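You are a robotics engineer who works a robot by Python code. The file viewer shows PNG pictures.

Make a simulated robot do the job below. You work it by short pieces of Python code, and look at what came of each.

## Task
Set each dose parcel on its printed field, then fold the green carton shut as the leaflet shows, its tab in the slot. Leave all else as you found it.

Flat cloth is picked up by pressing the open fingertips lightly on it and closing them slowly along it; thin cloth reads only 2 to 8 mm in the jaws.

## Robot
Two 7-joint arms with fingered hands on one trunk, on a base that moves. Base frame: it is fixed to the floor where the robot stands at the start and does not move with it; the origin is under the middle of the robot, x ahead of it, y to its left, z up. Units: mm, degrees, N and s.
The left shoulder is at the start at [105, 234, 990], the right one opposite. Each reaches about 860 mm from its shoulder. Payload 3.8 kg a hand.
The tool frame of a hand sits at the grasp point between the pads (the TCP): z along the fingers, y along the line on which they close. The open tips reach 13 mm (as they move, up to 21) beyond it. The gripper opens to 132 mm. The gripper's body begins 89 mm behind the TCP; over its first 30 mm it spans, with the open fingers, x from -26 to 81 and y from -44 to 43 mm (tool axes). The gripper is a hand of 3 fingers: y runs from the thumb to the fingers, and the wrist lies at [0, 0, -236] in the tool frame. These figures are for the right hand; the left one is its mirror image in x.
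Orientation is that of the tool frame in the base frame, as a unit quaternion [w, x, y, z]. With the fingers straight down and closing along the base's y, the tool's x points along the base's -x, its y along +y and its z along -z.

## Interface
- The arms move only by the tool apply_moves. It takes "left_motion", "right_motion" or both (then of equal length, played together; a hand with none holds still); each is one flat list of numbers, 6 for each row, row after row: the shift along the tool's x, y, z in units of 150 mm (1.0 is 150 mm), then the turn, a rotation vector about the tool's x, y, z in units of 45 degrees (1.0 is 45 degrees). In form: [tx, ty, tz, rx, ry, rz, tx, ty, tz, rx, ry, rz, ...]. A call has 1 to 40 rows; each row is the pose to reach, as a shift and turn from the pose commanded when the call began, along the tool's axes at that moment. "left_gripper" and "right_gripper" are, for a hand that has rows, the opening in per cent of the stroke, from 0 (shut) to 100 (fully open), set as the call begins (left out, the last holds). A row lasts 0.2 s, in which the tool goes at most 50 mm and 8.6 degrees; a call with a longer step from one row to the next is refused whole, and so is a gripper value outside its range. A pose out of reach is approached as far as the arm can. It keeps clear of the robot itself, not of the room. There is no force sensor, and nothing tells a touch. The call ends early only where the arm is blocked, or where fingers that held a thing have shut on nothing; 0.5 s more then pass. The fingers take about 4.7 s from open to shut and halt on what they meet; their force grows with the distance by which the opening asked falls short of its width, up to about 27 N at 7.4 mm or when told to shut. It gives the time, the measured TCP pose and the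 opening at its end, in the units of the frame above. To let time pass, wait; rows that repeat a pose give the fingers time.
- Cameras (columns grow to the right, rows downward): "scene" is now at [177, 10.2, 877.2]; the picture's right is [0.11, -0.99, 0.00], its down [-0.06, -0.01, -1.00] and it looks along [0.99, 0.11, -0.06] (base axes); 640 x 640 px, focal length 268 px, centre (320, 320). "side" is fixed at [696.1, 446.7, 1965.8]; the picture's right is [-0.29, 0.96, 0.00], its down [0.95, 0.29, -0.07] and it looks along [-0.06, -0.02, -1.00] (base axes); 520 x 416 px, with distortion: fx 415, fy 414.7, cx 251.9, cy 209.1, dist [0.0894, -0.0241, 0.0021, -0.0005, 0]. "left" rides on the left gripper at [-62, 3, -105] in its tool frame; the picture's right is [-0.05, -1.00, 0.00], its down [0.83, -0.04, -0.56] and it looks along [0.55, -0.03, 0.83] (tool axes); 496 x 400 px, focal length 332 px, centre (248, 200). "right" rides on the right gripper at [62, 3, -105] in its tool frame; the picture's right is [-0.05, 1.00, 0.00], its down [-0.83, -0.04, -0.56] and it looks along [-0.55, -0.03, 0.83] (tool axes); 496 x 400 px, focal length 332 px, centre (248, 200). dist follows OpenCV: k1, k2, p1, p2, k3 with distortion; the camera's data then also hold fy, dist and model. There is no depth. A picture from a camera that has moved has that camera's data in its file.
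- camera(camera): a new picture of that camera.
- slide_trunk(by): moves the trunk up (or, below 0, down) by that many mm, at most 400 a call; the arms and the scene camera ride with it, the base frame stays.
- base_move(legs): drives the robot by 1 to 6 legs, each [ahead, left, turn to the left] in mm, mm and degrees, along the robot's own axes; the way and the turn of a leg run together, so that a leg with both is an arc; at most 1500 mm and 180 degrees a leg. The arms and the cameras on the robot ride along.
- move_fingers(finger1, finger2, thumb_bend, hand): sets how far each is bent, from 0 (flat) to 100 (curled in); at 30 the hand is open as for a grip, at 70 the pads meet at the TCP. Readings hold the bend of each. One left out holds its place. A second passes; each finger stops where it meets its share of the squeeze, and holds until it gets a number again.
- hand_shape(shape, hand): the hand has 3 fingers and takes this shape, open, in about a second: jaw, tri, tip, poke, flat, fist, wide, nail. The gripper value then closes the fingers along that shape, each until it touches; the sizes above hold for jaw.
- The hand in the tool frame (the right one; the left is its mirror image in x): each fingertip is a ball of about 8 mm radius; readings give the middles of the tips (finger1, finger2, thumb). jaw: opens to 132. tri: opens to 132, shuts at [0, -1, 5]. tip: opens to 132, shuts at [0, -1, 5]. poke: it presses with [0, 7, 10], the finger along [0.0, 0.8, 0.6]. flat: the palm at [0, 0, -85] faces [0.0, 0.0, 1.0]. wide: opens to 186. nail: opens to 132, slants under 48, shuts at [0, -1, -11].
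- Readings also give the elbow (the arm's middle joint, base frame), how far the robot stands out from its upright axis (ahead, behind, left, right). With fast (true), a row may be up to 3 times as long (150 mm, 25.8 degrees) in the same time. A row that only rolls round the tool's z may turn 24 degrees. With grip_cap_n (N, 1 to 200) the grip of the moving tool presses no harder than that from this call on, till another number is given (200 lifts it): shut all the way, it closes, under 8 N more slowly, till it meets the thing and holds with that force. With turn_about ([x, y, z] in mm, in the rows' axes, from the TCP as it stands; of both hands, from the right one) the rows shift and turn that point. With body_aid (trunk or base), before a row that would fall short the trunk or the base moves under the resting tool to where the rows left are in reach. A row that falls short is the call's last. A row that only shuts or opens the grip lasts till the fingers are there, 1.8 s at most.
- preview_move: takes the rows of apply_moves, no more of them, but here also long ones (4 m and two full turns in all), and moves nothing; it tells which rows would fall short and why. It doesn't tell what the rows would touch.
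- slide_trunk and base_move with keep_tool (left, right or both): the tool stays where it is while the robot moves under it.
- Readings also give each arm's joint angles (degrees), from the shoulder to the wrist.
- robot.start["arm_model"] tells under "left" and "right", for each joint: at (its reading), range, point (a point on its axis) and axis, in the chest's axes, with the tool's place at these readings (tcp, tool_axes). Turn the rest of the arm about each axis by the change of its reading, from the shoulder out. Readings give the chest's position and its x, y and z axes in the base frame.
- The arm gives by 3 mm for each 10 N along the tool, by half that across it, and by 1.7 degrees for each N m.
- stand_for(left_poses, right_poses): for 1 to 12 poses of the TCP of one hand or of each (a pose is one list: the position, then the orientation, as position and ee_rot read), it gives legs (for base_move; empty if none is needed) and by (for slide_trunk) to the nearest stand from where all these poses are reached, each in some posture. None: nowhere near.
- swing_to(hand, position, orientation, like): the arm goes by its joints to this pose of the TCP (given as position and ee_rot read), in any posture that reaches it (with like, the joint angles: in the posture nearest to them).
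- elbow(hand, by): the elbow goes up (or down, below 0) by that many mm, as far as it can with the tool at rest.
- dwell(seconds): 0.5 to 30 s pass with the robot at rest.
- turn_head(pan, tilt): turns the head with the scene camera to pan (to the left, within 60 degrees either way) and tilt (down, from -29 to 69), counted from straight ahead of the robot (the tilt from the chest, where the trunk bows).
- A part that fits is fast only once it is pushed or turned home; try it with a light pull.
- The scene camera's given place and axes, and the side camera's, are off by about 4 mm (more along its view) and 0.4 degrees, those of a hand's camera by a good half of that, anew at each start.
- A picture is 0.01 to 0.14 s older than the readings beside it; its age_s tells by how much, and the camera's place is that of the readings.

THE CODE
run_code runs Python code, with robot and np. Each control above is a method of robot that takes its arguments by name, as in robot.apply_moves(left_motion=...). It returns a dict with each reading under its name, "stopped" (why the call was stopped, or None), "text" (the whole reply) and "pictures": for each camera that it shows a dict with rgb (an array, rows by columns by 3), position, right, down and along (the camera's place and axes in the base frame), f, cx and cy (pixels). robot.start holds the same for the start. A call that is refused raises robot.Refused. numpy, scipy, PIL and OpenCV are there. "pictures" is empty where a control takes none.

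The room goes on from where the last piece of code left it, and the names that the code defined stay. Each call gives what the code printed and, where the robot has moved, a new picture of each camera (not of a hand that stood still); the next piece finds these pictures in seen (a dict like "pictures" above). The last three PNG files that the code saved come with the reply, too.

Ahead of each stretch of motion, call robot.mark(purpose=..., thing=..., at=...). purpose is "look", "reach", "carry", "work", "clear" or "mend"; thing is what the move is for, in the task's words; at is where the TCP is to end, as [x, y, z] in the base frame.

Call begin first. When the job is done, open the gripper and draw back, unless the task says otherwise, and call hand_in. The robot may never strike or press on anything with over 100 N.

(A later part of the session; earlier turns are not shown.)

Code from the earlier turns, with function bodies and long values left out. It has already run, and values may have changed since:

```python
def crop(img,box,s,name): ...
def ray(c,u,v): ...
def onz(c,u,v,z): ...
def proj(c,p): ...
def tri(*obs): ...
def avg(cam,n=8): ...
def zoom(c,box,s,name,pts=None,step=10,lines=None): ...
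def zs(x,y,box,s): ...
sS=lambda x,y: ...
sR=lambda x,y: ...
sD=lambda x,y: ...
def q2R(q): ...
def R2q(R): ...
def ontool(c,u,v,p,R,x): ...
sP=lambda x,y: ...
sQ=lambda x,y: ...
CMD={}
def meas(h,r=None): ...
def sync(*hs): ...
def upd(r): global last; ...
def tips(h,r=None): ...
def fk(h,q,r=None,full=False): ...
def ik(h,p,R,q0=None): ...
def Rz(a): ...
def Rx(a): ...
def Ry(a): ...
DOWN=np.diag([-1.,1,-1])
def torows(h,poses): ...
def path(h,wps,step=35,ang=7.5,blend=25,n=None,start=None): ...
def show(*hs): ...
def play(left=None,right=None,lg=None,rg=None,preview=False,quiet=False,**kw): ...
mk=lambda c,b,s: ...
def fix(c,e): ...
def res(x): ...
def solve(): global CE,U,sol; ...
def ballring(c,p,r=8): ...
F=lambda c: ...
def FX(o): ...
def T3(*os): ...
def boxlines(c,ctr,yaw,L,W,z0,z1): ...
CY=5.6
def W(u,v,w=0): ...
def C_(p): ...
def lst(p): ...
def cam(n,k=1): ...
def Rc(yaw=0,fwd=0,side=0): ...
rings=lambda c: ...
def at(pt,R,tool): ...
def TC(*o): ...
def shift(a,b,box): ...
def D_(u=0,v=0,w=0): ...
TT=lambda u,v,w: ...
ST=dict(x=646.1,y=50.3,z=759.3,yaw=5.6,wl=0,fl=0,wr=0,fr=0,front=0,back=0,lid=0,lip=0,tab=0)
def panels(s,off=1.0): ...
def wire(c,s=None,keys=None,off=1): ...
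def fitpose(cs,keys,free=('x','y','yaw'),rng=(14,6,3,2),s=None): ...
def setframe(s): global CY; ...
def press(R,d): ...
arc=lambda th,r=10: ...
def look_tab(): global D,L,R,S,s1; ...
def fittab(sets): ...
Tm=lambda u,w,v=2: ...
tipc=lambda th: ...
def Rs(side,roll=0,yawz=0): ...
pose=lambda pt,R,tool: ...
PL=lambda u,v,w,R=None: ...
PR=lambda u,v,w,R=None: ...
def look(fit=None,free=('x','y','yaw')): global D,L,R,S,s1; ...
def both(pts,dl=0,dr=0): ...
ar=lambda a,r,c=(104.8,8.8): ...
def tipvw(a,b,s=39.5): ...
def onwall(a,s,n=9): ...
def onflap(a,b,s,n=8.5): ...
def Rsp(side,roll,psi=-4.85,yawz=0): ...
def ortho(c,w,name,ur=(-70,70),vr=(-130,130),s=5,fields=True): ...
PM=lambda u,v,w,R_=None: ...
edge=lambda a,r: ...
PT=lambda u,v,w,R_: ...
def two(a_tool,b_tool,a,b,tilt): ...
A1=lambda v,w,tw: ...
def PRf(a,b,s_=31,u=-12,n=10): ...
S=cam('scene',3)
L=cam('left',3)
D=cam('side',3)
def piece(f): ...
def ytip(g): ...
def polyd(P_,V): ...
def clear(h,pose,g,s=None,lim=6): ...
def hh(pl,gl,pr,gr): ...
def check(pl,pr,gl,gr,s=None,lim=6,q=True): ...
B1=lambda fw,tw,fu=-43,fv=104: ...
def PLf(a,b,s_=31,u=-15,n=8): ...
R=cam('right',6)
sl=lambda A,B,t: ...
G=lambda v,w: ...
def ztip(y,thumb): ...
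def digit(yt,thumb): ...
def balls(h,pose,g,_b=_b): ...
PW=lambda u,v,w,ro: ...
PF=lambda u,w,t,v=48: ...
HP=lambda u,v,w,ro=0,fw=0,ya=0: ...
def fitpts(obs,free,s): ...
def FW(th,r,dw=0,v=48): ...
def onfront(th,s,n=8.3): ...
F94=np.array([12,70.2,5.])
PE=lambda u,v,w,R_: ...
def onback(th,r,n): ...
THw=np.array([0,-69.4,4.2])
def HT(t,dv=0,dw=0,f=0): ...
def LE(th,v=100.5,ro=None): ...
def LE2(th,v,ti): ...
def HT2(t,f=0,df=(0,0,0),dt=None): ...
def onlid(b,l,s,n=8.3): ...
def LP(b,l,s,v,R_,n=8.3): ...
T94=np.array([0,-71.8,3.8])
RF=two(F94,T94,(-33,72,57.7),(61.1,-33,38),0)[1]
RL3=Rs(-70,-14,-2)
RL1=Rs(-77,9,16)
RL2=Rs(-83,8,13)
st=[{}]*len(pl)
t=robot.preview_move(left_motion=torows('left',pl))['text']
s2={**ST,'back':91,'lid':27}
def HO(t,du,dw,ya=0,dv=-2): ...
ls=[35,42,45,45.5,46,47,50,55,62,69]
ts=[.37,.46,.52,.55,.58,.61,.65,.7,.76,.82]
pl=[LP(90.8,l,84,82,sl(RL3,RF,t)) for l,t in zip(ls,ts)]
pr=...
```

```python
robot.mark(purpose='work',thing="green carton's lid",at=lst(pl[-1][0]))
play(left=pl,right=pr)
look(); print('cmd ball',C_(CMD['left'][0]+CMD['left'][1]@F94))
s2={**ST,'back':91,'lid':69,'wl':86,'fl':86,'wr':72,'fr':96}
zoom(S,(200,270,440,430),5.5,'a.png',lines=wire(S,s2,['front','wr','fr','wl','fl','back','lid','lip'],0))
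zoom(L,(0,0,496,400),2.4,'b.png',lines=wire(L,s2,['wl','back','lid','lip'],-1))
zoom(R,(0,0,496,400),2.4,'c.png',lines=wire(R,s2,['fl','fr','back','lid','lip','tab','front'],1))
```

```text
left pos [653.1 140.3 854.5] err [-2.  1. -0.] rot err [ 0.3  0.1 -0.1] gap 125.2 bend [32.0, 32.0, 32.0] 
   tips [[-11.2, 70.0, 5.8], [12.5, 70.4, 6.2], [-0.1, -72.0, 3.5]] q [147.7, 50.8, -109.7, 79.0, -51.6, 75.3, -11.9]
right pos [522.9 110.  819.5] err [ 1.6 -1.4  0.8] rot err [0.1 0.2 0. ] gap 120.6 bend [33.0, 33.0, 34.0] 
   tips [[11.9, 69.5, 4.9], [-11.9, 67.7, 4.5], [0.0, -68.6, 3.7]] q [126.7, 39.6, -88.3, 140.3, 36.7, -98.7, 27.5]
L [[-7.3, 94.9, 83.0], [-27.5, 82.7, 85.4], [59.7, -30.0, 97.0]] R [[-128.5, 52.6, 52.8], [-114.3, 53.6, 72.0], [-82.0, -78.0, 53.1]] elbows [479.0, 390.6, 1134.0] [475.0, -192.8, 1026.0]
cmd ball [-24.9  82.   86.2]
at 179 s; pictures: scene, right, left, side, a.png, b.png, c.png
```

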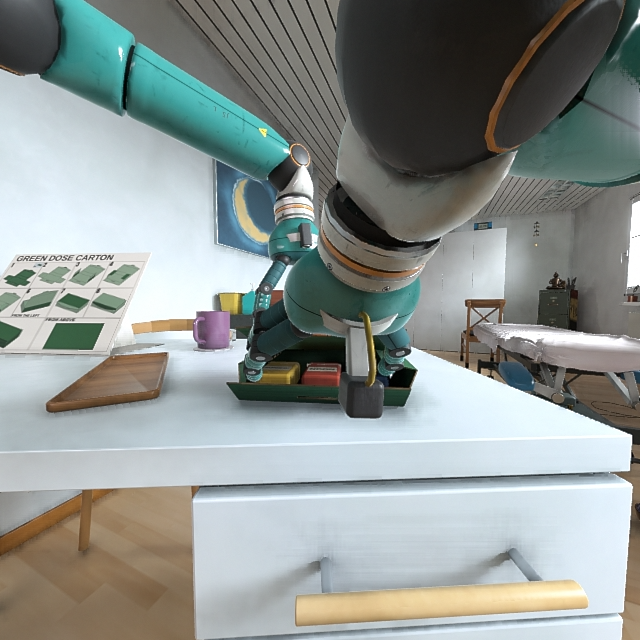

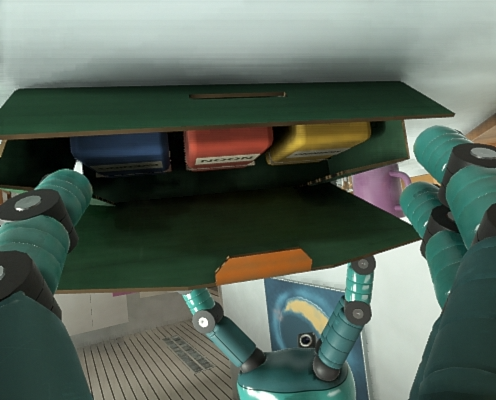

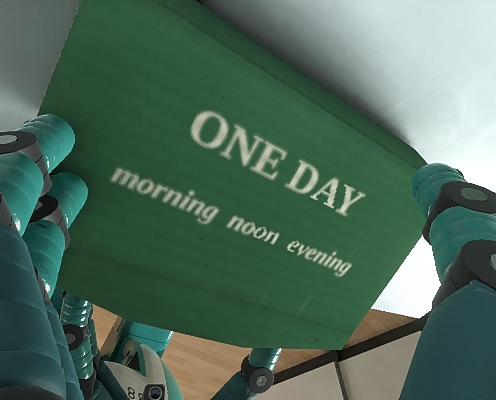

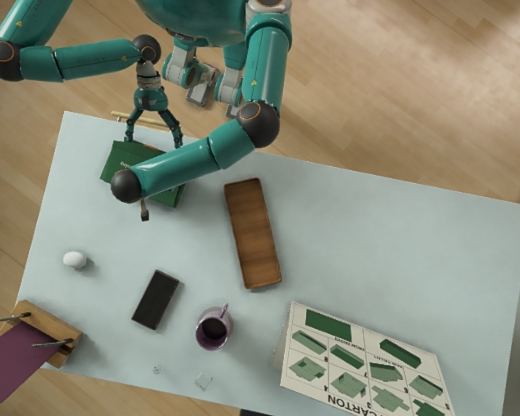

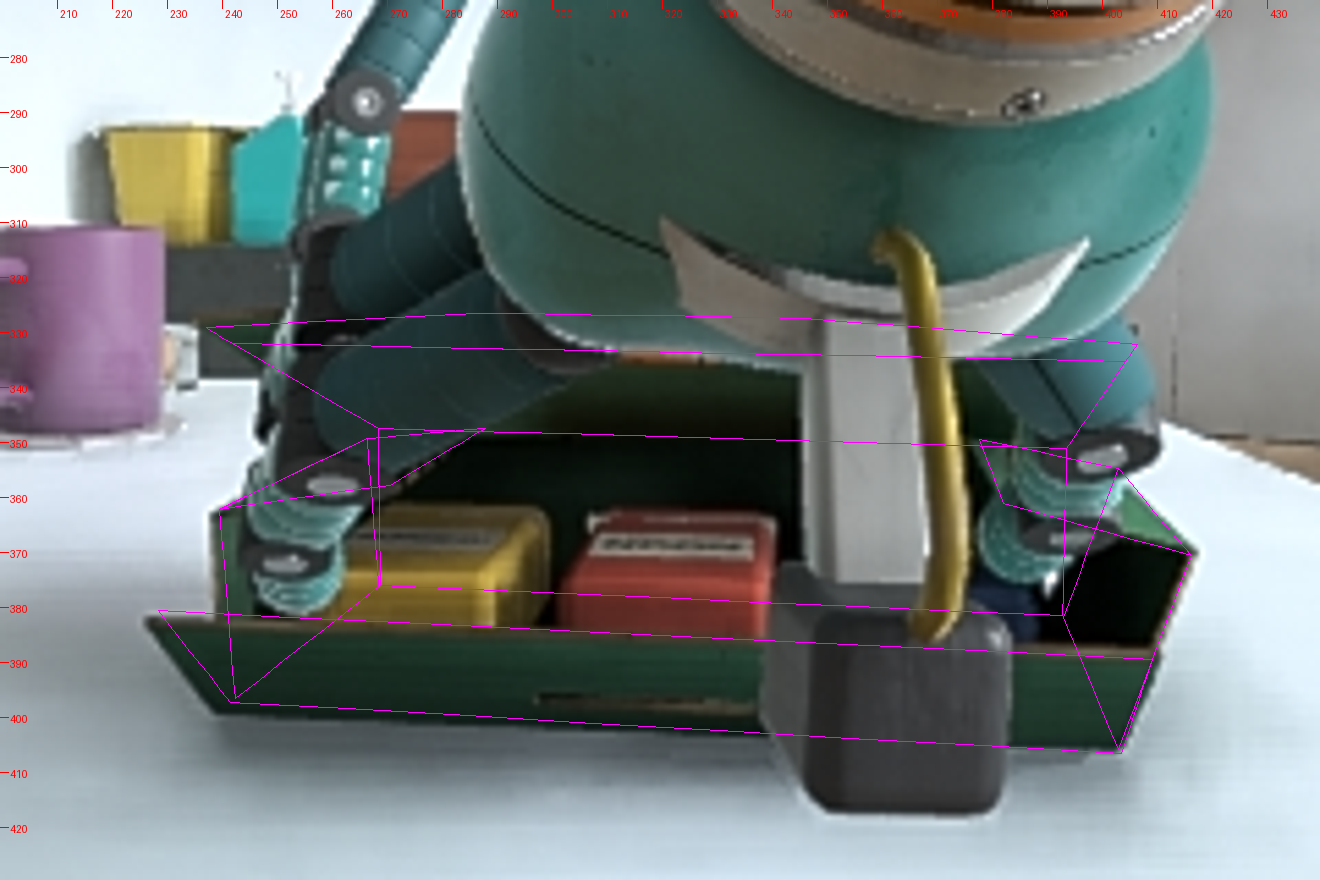

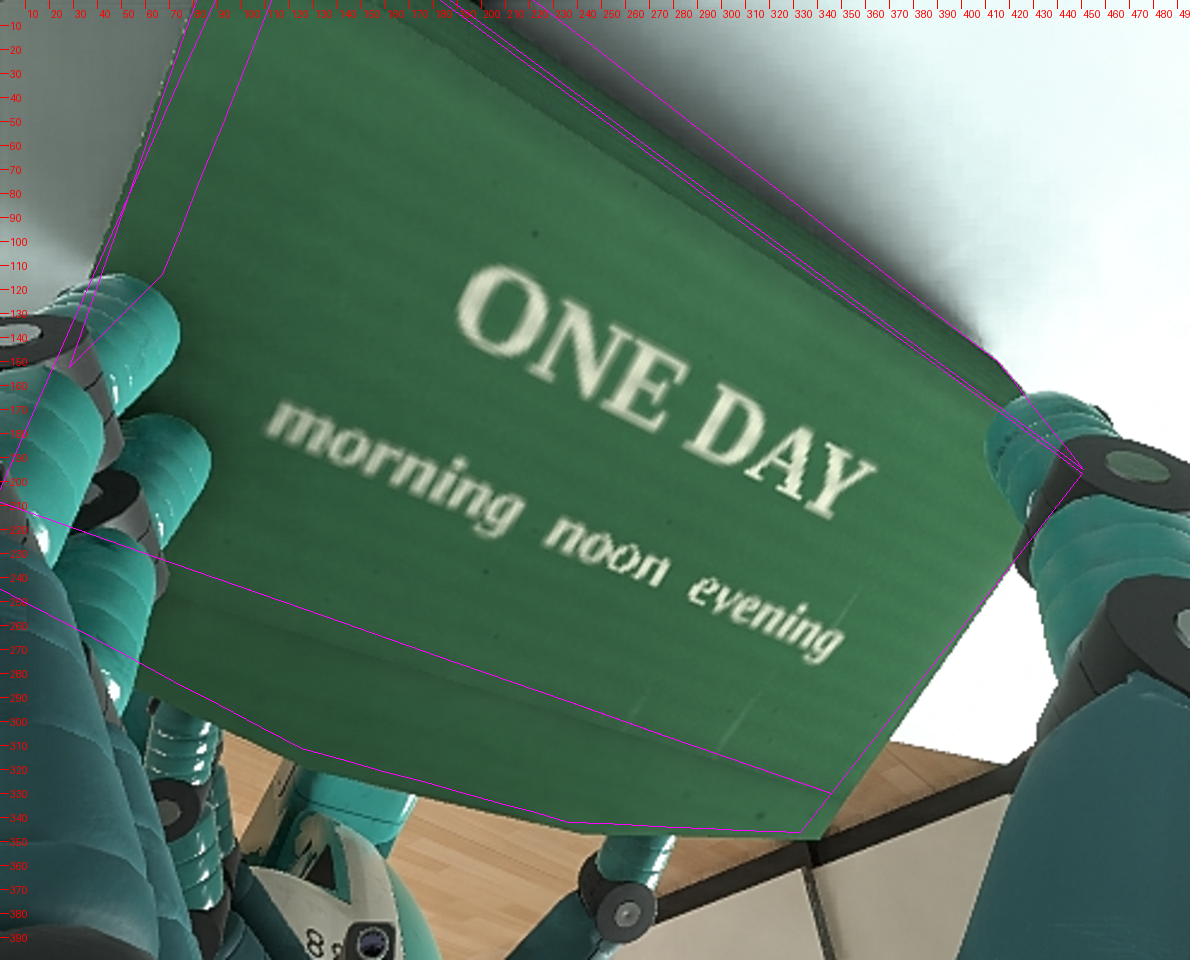

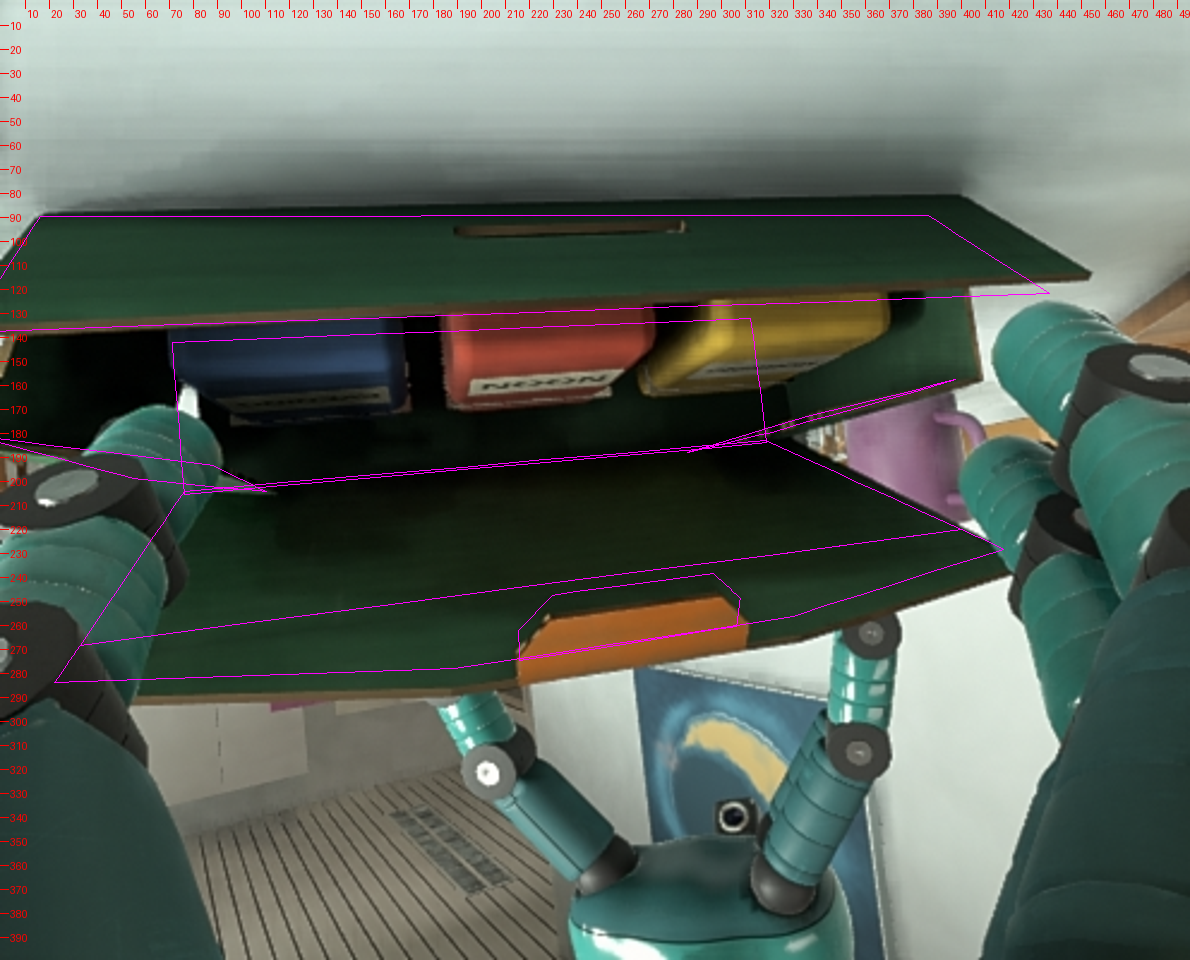

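```python
z2=lambda x,y:zs(x,y,(0,0),2.4); z5=lambda x,y:zs(x,y,(200,270),5.5)
obs=[(R,'front',0,-1,z2(40,213)),(R,'front',3,-1,z2(962,195)),(R,'front',2,0,z2(1089,275)),(R,'wl',1,0,z2(980,379)),(R,'tab',0,-1,z2(519,683)),(R,'tab',5,-1,z2(748,649)),(R,'tab',2,-1,z2(553,617)),(R,'tab',3,-1,z2(722,597)),
(S,'front',3,-1,z5(216,713)),(S,'front',2,0,z5(147,622)),(S,'front',0,-1,z5(1120,753)),(S,'wl',1,0,z5(212,513)),(S,'wr',1,0,z5(1195,551)),(L,'lip',1,-1,z2(820,839)),(L,'back',0,-1,z2(1002,364))]
s2=fitpts(obs,('x','y','yaw','front','back','lid','wl','wr','tab'),s2)
s3=fitpose([S,D,L,R],['front','back','lid','lip'],free=('x','y','yaw','front','back','lid'),s=s2,rng=(4,2))
zoom(R,(0,60,496,320),3,'c.png',lines=wire(R,s2,['wl','fr','back','lid','lip','tab','front','front_slot'],-1))
zoom(L,(0,0,496,400),2.4,'b.png',lines=wire(L,s2,['wl','back','lid','lip'],-1))
```

```text
{'x': np.float64(624.5), 'y': np.float64(115.2), 'yaw': np.float64(-3.7), 'front': np.float64(42.2), 'back': np.float64(88.0), 'lid': np.float64(70.6), 'wl': np.float64(87.7), 'wr': np.float64(70.4), 'tab': np.float64(83.4)} [ 0.2 -2.5 -2.5 -0.9 -2.4 -0.6 -0.7 -0.8  0.2  0.5 -1.7  0.1 -0.5  1.
 -1.3 -0.2 -1.   1.2 -1.   0.8 -0.2  0.9 -1.1  0.9 -0.4  1.  -3.  -1.1
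 -6.2 -4.8]
{'x': 622.03, 'y': 114.3, 'yaw': -1.51, 'front': 46.03, 'back': 88.64, 'lid': 69.8} n [8, 81, 22, 31] rms 1.08
at 179 s; pictures: c.png, b.png
```

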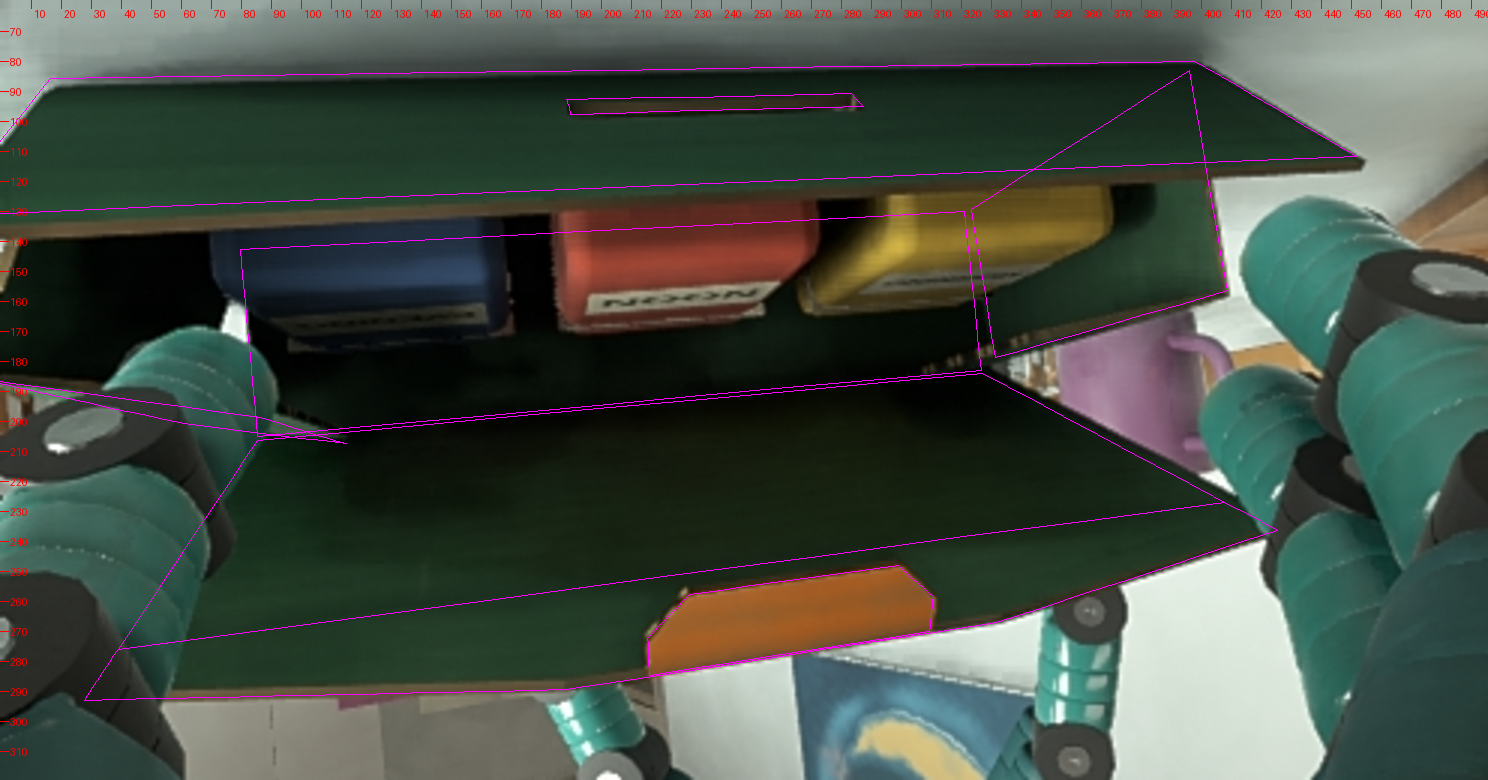

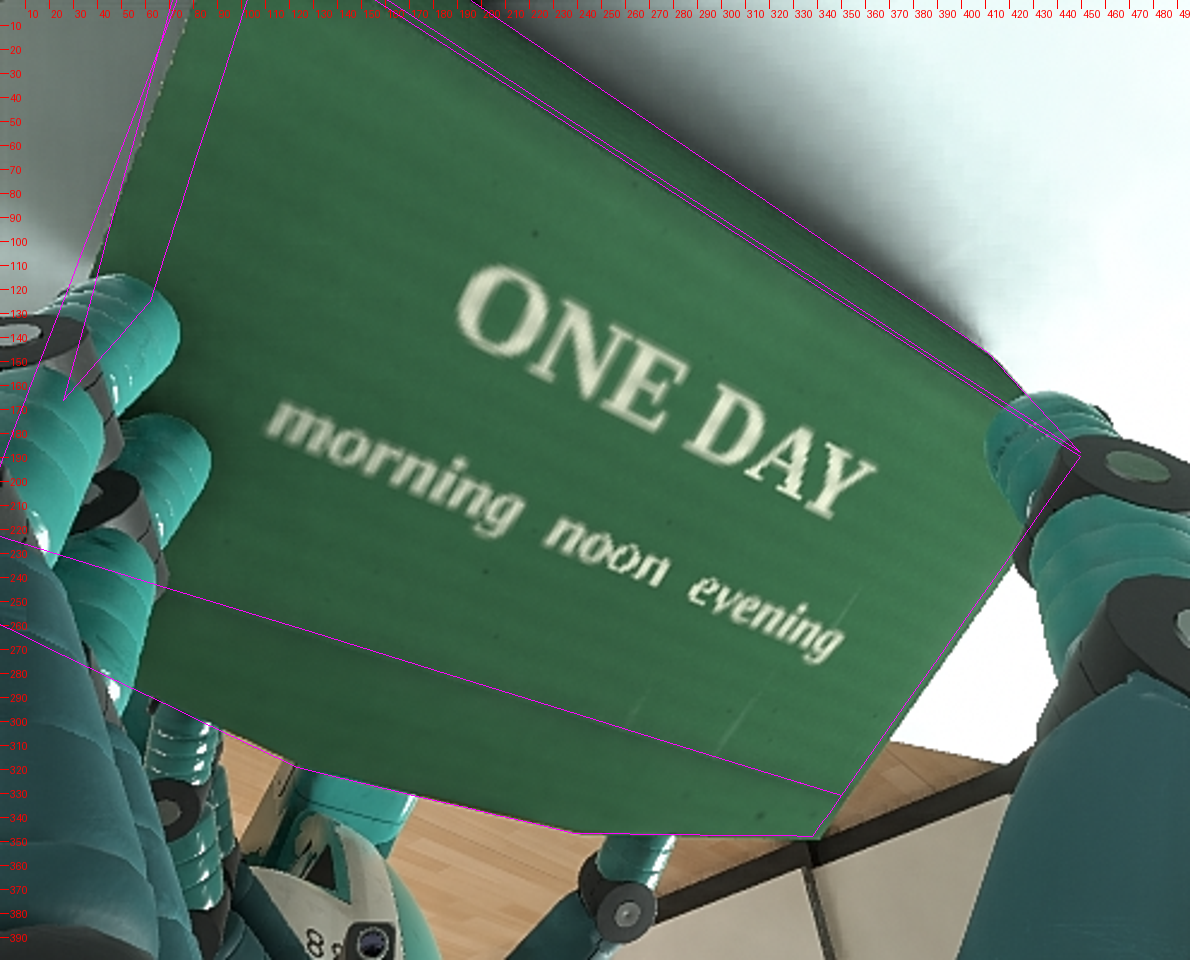

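```python
setframe({**s2,'x':624.4,'y':114.4,'yaw':-3.6,'back':88.5,'lid':70,'front':43,'tab':83})
print(np.round(C_(tips('left')),1),np.round(C_(tips('right')),1),C_(CMD['left'][0]+CMD['left'][1]@F94),C_(CMD['left'][0]+CMD['left'][1]@T94),CMD['left'][1][:,2]@Rz(CY))
ZL=np.array([0.1,0.05,-1.])
def LH(fu,fw,tu,tw,fv=81,f=0):
    tv=fv-np.sqrt(np.linalg.norm(T94-F94)**2-(tu-fu)**2-(tw-fw)**2)
    return two(F94,T94,(fu,fv,fw),(tu,tv,tw),ZL)
def RT(u,v,w,t,ya=18,ro=8):
    R_=Rz(CY+ya)@Rx(ro)@Ry(-t)@DOWN; return at(W(u,v,w),R_,THw),R_
e=LH(-23.5,63.5,61.5,42); print([lst(C_(e[0]+e[1]@t)) for t in(F94,F94*[-1,1,1],T94)])
pl=path('left',[LH(-21,75,68,62),LH(-23,66,65,44),e],step=12,ang=5,blend=3,n=7)
pr=path('right',[RT(-102,-80,44,48,16,6),RT(-102,-84,19,45),RT(-88,-84,14,46)],step=16,blend=4,n=7)
fr=[(44,35,47),(55,32,50),(67,30,53),(78,28,55),(87,27,56),(91.5,26.5,56)]
pr+=[RT(onfront(a,s_,9.4)[0],-84,onfront(a,s_,9.4)[1],t) for a,s_,t in fr]
check(pl,pr,94,90,s=[{'lid':l,'back':89} for l in(71,73,76,79,82,85,86)]+[{'lid':86,'back':90,'front':a} for a,_,_ in fr],lim=6)
print(clear('right',pr[-1],90,{'lid':90.6,'back':90,'front':90}))
play(left=pl,right=pr,preview=True)
```

```text
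[[  1.6  93.   83. ]
 [-19.1  81.7  85.4]
 [ 62.6 -35.   97. ]] [[-121.4   56.5   52.8]
 [-107.2   56.8   72. ]
 [ -81.3  -76.2   53.1]] [-16.6  80.9  86.2] [ 64.5 -35.8  97.1] [-0.1 -0.1 -1. ]
[[-23.5, 81.0, 63.5], [-3.1, 93.4, 65.8], [61.5, -31.3, 42.0]]
0 ('f+0t', 'f-0t', 86) L {'lid': ('f+0t', 1.3)} R {} 
1 ('f+0t', 'f-0t', 94) L {'lid': ('f+0t', 1.4)} R {} 
2 ('f+0t', 'f-0t', 102) L {'lid': ('f+0t', 2.5)} R {} 
3 ('f+0t', 'f-0t', 105) L {'lid': ('f+0t', 3.4)} R {} 
4 ('f+0t', 'f-0t', 105) L {'lid': ('f+0t', 2.9)} R {} 
5 ('f+0t', 'f-0t', 96) L {'back': ('th0', 2.4), 'lid': ('f+0t', 0.8)} R {} 
6 ('f+0t', 'f-0t', 91) L {'back': ('th0', -1.2), 'lid': ('th0', -1.2)} R {'front': ('th0', 4.2), 'table': ('th0t', 5.8)} 
7 ('f+0t', 'f-0t', 87) L {'back': ('th0', -0.3), 'lid': ('th0', -0.3)} R {'front': ('th0', -0.7)} 
8 ('f+0t', 'f-0t', 81) L {'back': ('th0', -0.3), 'lid': ('th0', -0.3)} R {'front': ('th0t', 0.1)} 
9 ('f+0t', 'f-0t', 76) L {'back': ('th0', -0.3), 'lid': ('th0', -0.3)} R {'front': ('th0t', 0.2)} 
10 ('f+0', 'f-0t', 71) L {'back': ('th0', -0.3), 'lid': ('th0', -0.3)} R {'front': ('th0t', 0.3)} 
11 ('f+0', 'f-0t', 68) L {'back': ('th0', -0.3), 'lid': ('th0', -0.3)} R {'front': ('th0t', 0.3)} 
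12 ('f+0', 'f-0t', 66) L {'back': ('th0', -0.3), 'lid': ('th0', -0.3)} R {'front': ('th0t', 0.3), 'lip': ('f-0t', 5.2)} 
q [ 150.   39. -117.   78.  -59.   79.   -1.] [  95.   41.  -67.  141.   17. -100.    0.]
{'front': ('th0t', -0.4), 'lip': ('th1', -0.1)}
every row is in reach
left fingertips at the last pose, as now bent (base frame): [[626.0, 208.0, 825.0], [605.0, 197.0, 822.0], [683.0, 79.0, 801.0]]
right fingertips at the last pose, as now bent (base frame): [[518.0, 166.0, 797.0], [532.0, 166.0, 816.0], [558.0, 34.0, 788.0]]
at 179 s; pictures: scene, side
```

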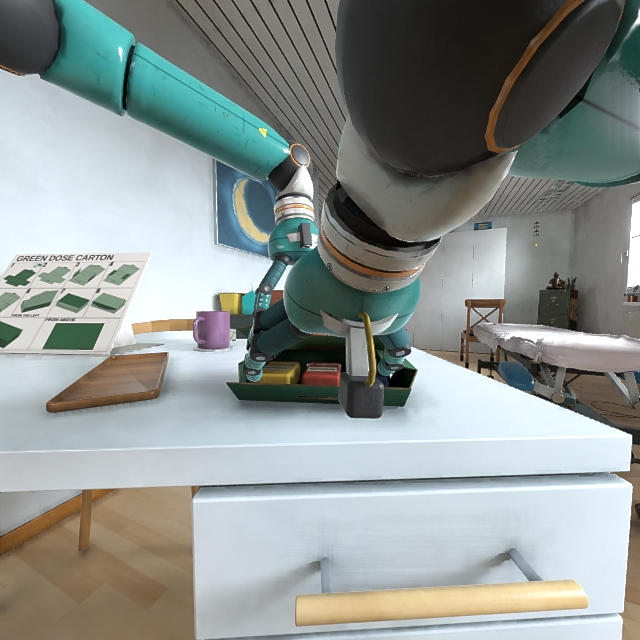

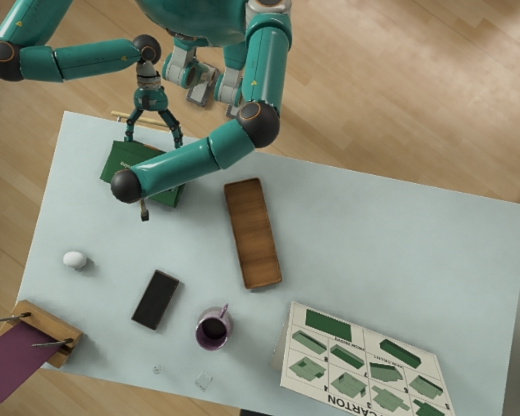

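```python
pr=path('right',[RT(-102,-80,44,48,16,6),RT(-102,-86,19,45),RT(-88,-86,14,46)],step=16,blend=4,n=7)
fr=[(44,35,47),(55,32,50),(67,30,53),(78,28,56),(87,27,57),(92,26.5,57)]
pr+=[RT(onfront(a,s_,9.4)[0],-86,onfront(a,s_,9.4)[1],t) for a,s_,t in fr]
t=robot.preview_move(left_motion=torows('left',pl+[pl[-1]]*6),right_motion=torows('right',pr))['text']; assert 'every row' in t,t
robot.mark(purpose='work',thing="green carton's front wall and lid",at=lst(pr[-1][0]))
play(left=pl,right=pr)
look()
s2={**ST,'back':90,'lid':86,'front':90,'wl':88,'fl':90,'wr':72,'fr':103}
def views(s2):
    zoom(S,(200,290,440,430),6,'a.png',lines=wire(S,s2,['front','wr','wl','lid','lip','front_slot'],-1))
    zoom(L,(0,0,496,400),2.4,'b.png',lines=wire(L,s2,['back','lid','lip'],-1))
    zoom(R,(0,0,496,260),3,'c.png',lines=wire(R,s2,['lip','tab','front','front_slot'],-1))
views(s2)
```

```text
left pos [650.4 140.7 817.3] err [0.6 0.1 0.2] rot err [0.3 0.2 0.4] gap 124.4 bend [32.0, 33.0, 32.0] 
   tips [[-11.2, 70.0, 5.8], [10.9, 70.7, 5.4], [-0.1, -72.0, 3.5]] q [149.5, 39.3, -116.4, 77.9, -59.6, 79.3, -0.6]
right pos [539.   96.7 798.2] err [ 1.1 -1.1 -0.8] rot err [ 0.2  0.  -0.4] gap 121.0 bend [33.0, 33.0, 34.0] 
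   tips [[11.9, 69.5, 4.9], [-11.9, 67.7, 4.5], [0.3, -69.8, 3.9]] q [119.6, 46.2, -91.8, 141.9, 22.1, -91.5, 25.3]
L [[-3.6, 92.9, 65.5], [-22.6, 81.8, 63.9], [62.7, -31.0, 42.1]] R [[-107.7, 43.6, 36.2], [-94.3, 42.9, 56.0], [-60.4, -87.6, 26.6]] elbows [482.0, 325.6, 1139.4] [467.6, -234.1, 994.4]
at 182 s; pictures: scene, right, left, side, a.png, b.png, c.png
```

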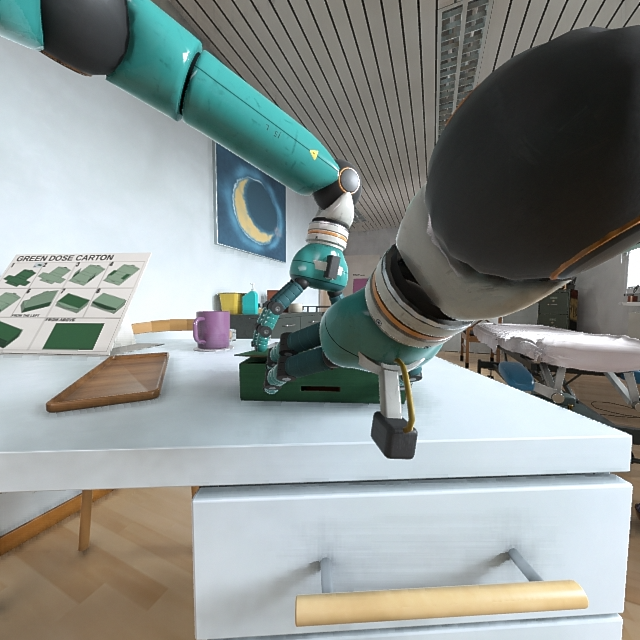

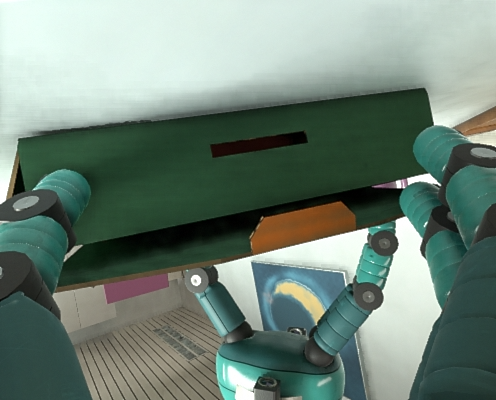

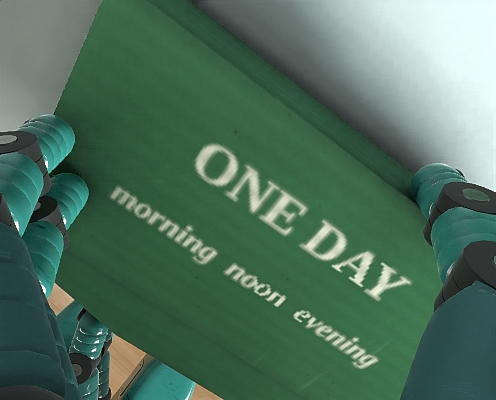

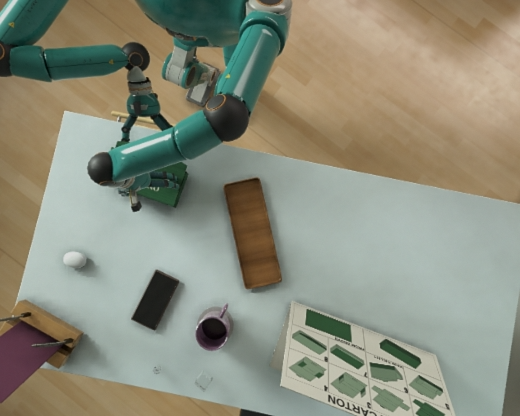

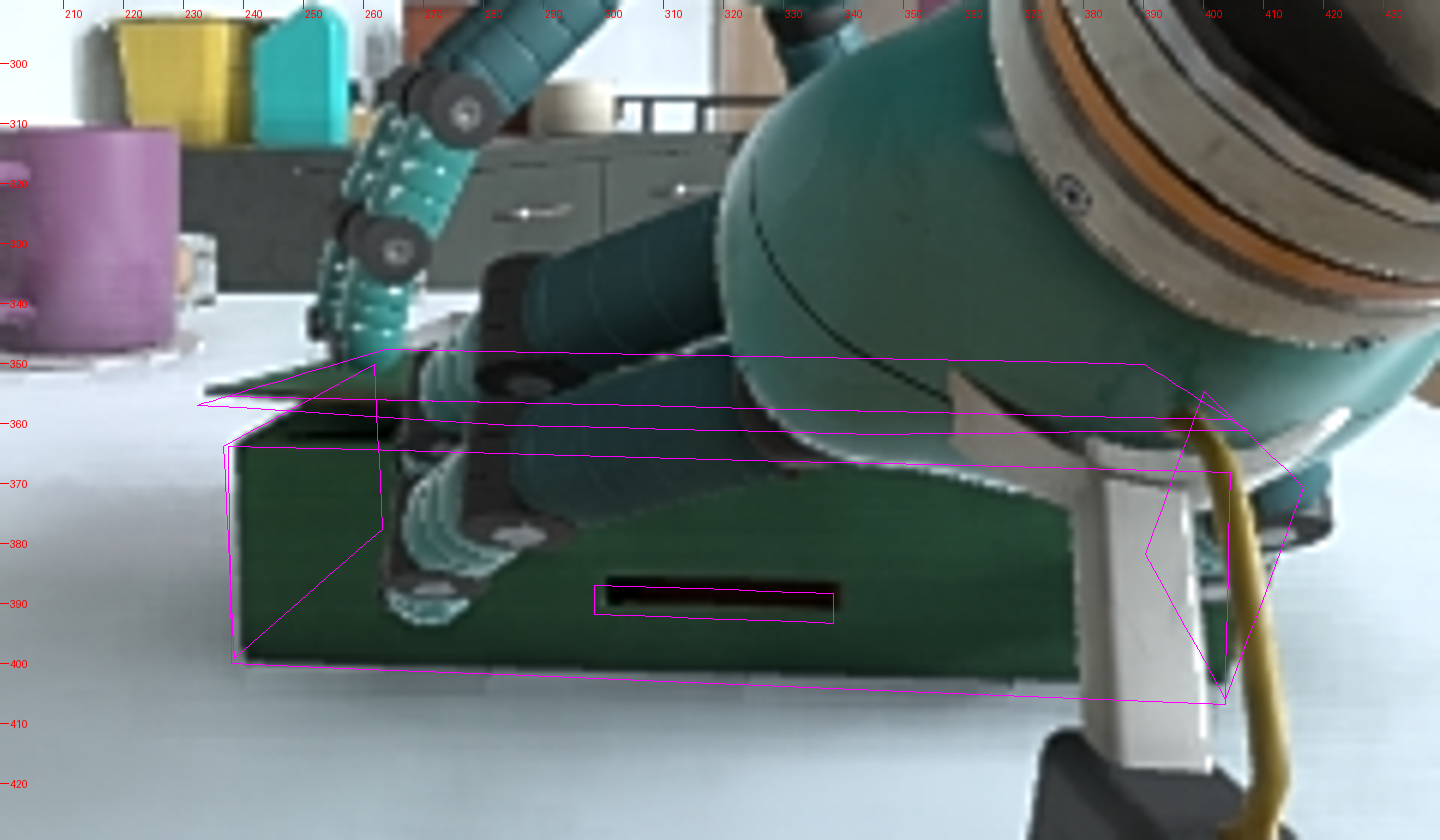

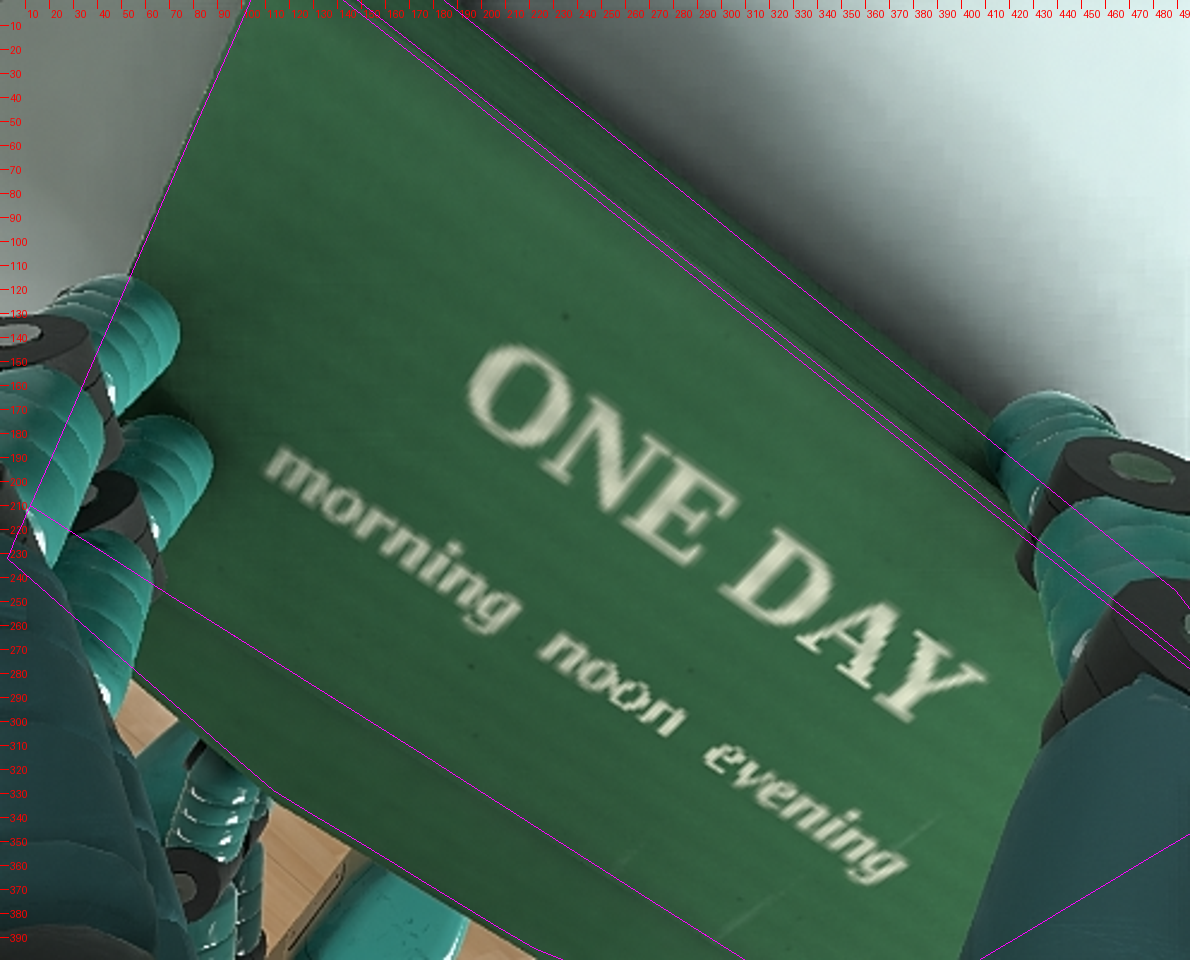

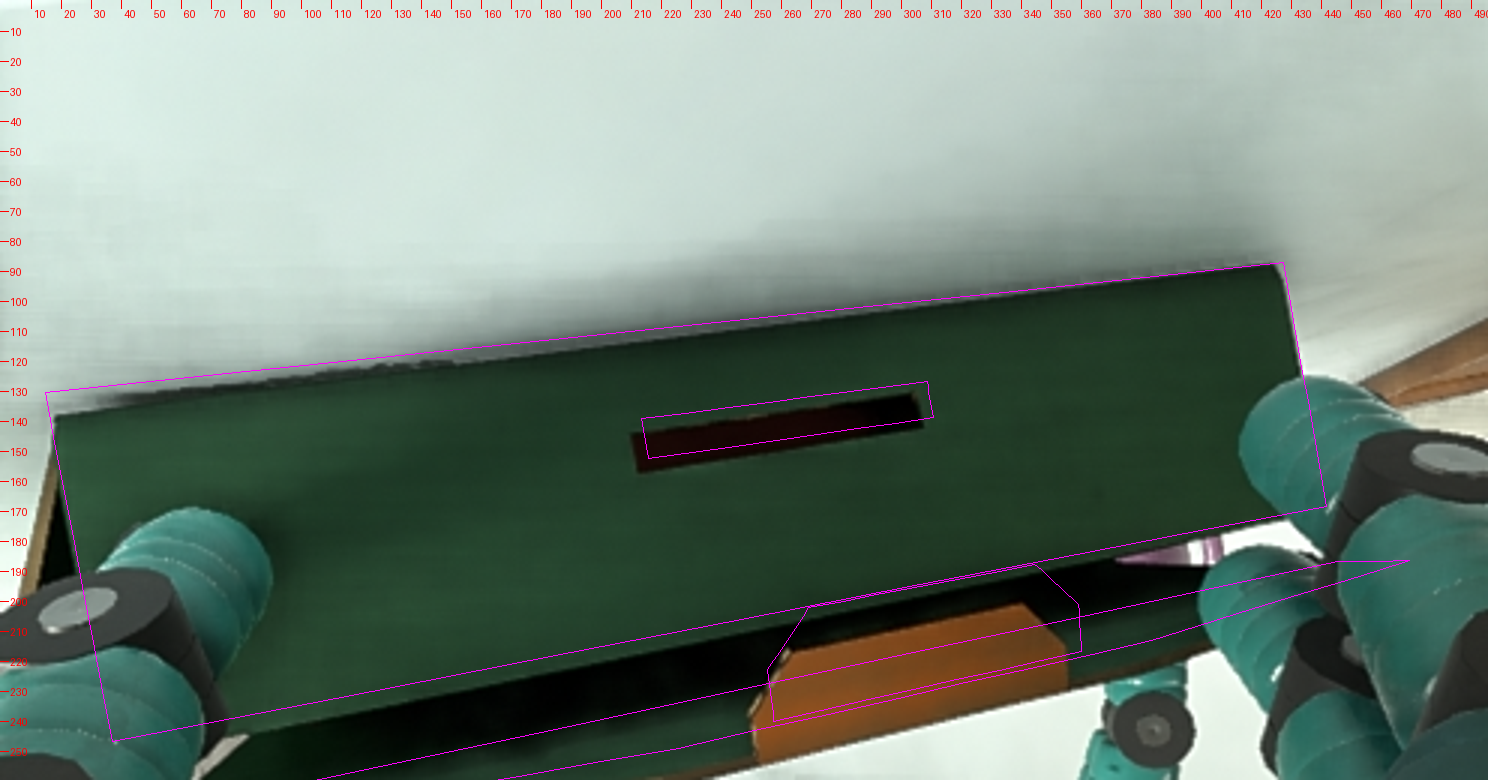

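```python
_pan=panels
def panels(s,off=1.0,_pan=_pan):
    P_=_pan(s,off)
    if s.get('pit',0)==0 and s.get('rol',0)==0: return P_
    Q=Rz(s['yaw']); o=np.array([s['x'],s['y'],s['z']])+Q@[51.7,101.3,0]; M=Q@Ry(s.get('pit',0))@Rx(-s.get('rol',0))@Q.T
    return {k:(v-o)@M.T+o for k,v in P_.items()}
ST.update(pit=0,rol=0)
zoom(R,(0,150,250,310),6,'a.png'); zoom(R,(230,70,480,280),6,'b.png'); zoom(S,(225,335,295,410),14,'c.png')
```

```text
at 182 s; pictures: a.png, b.png, c.png
```

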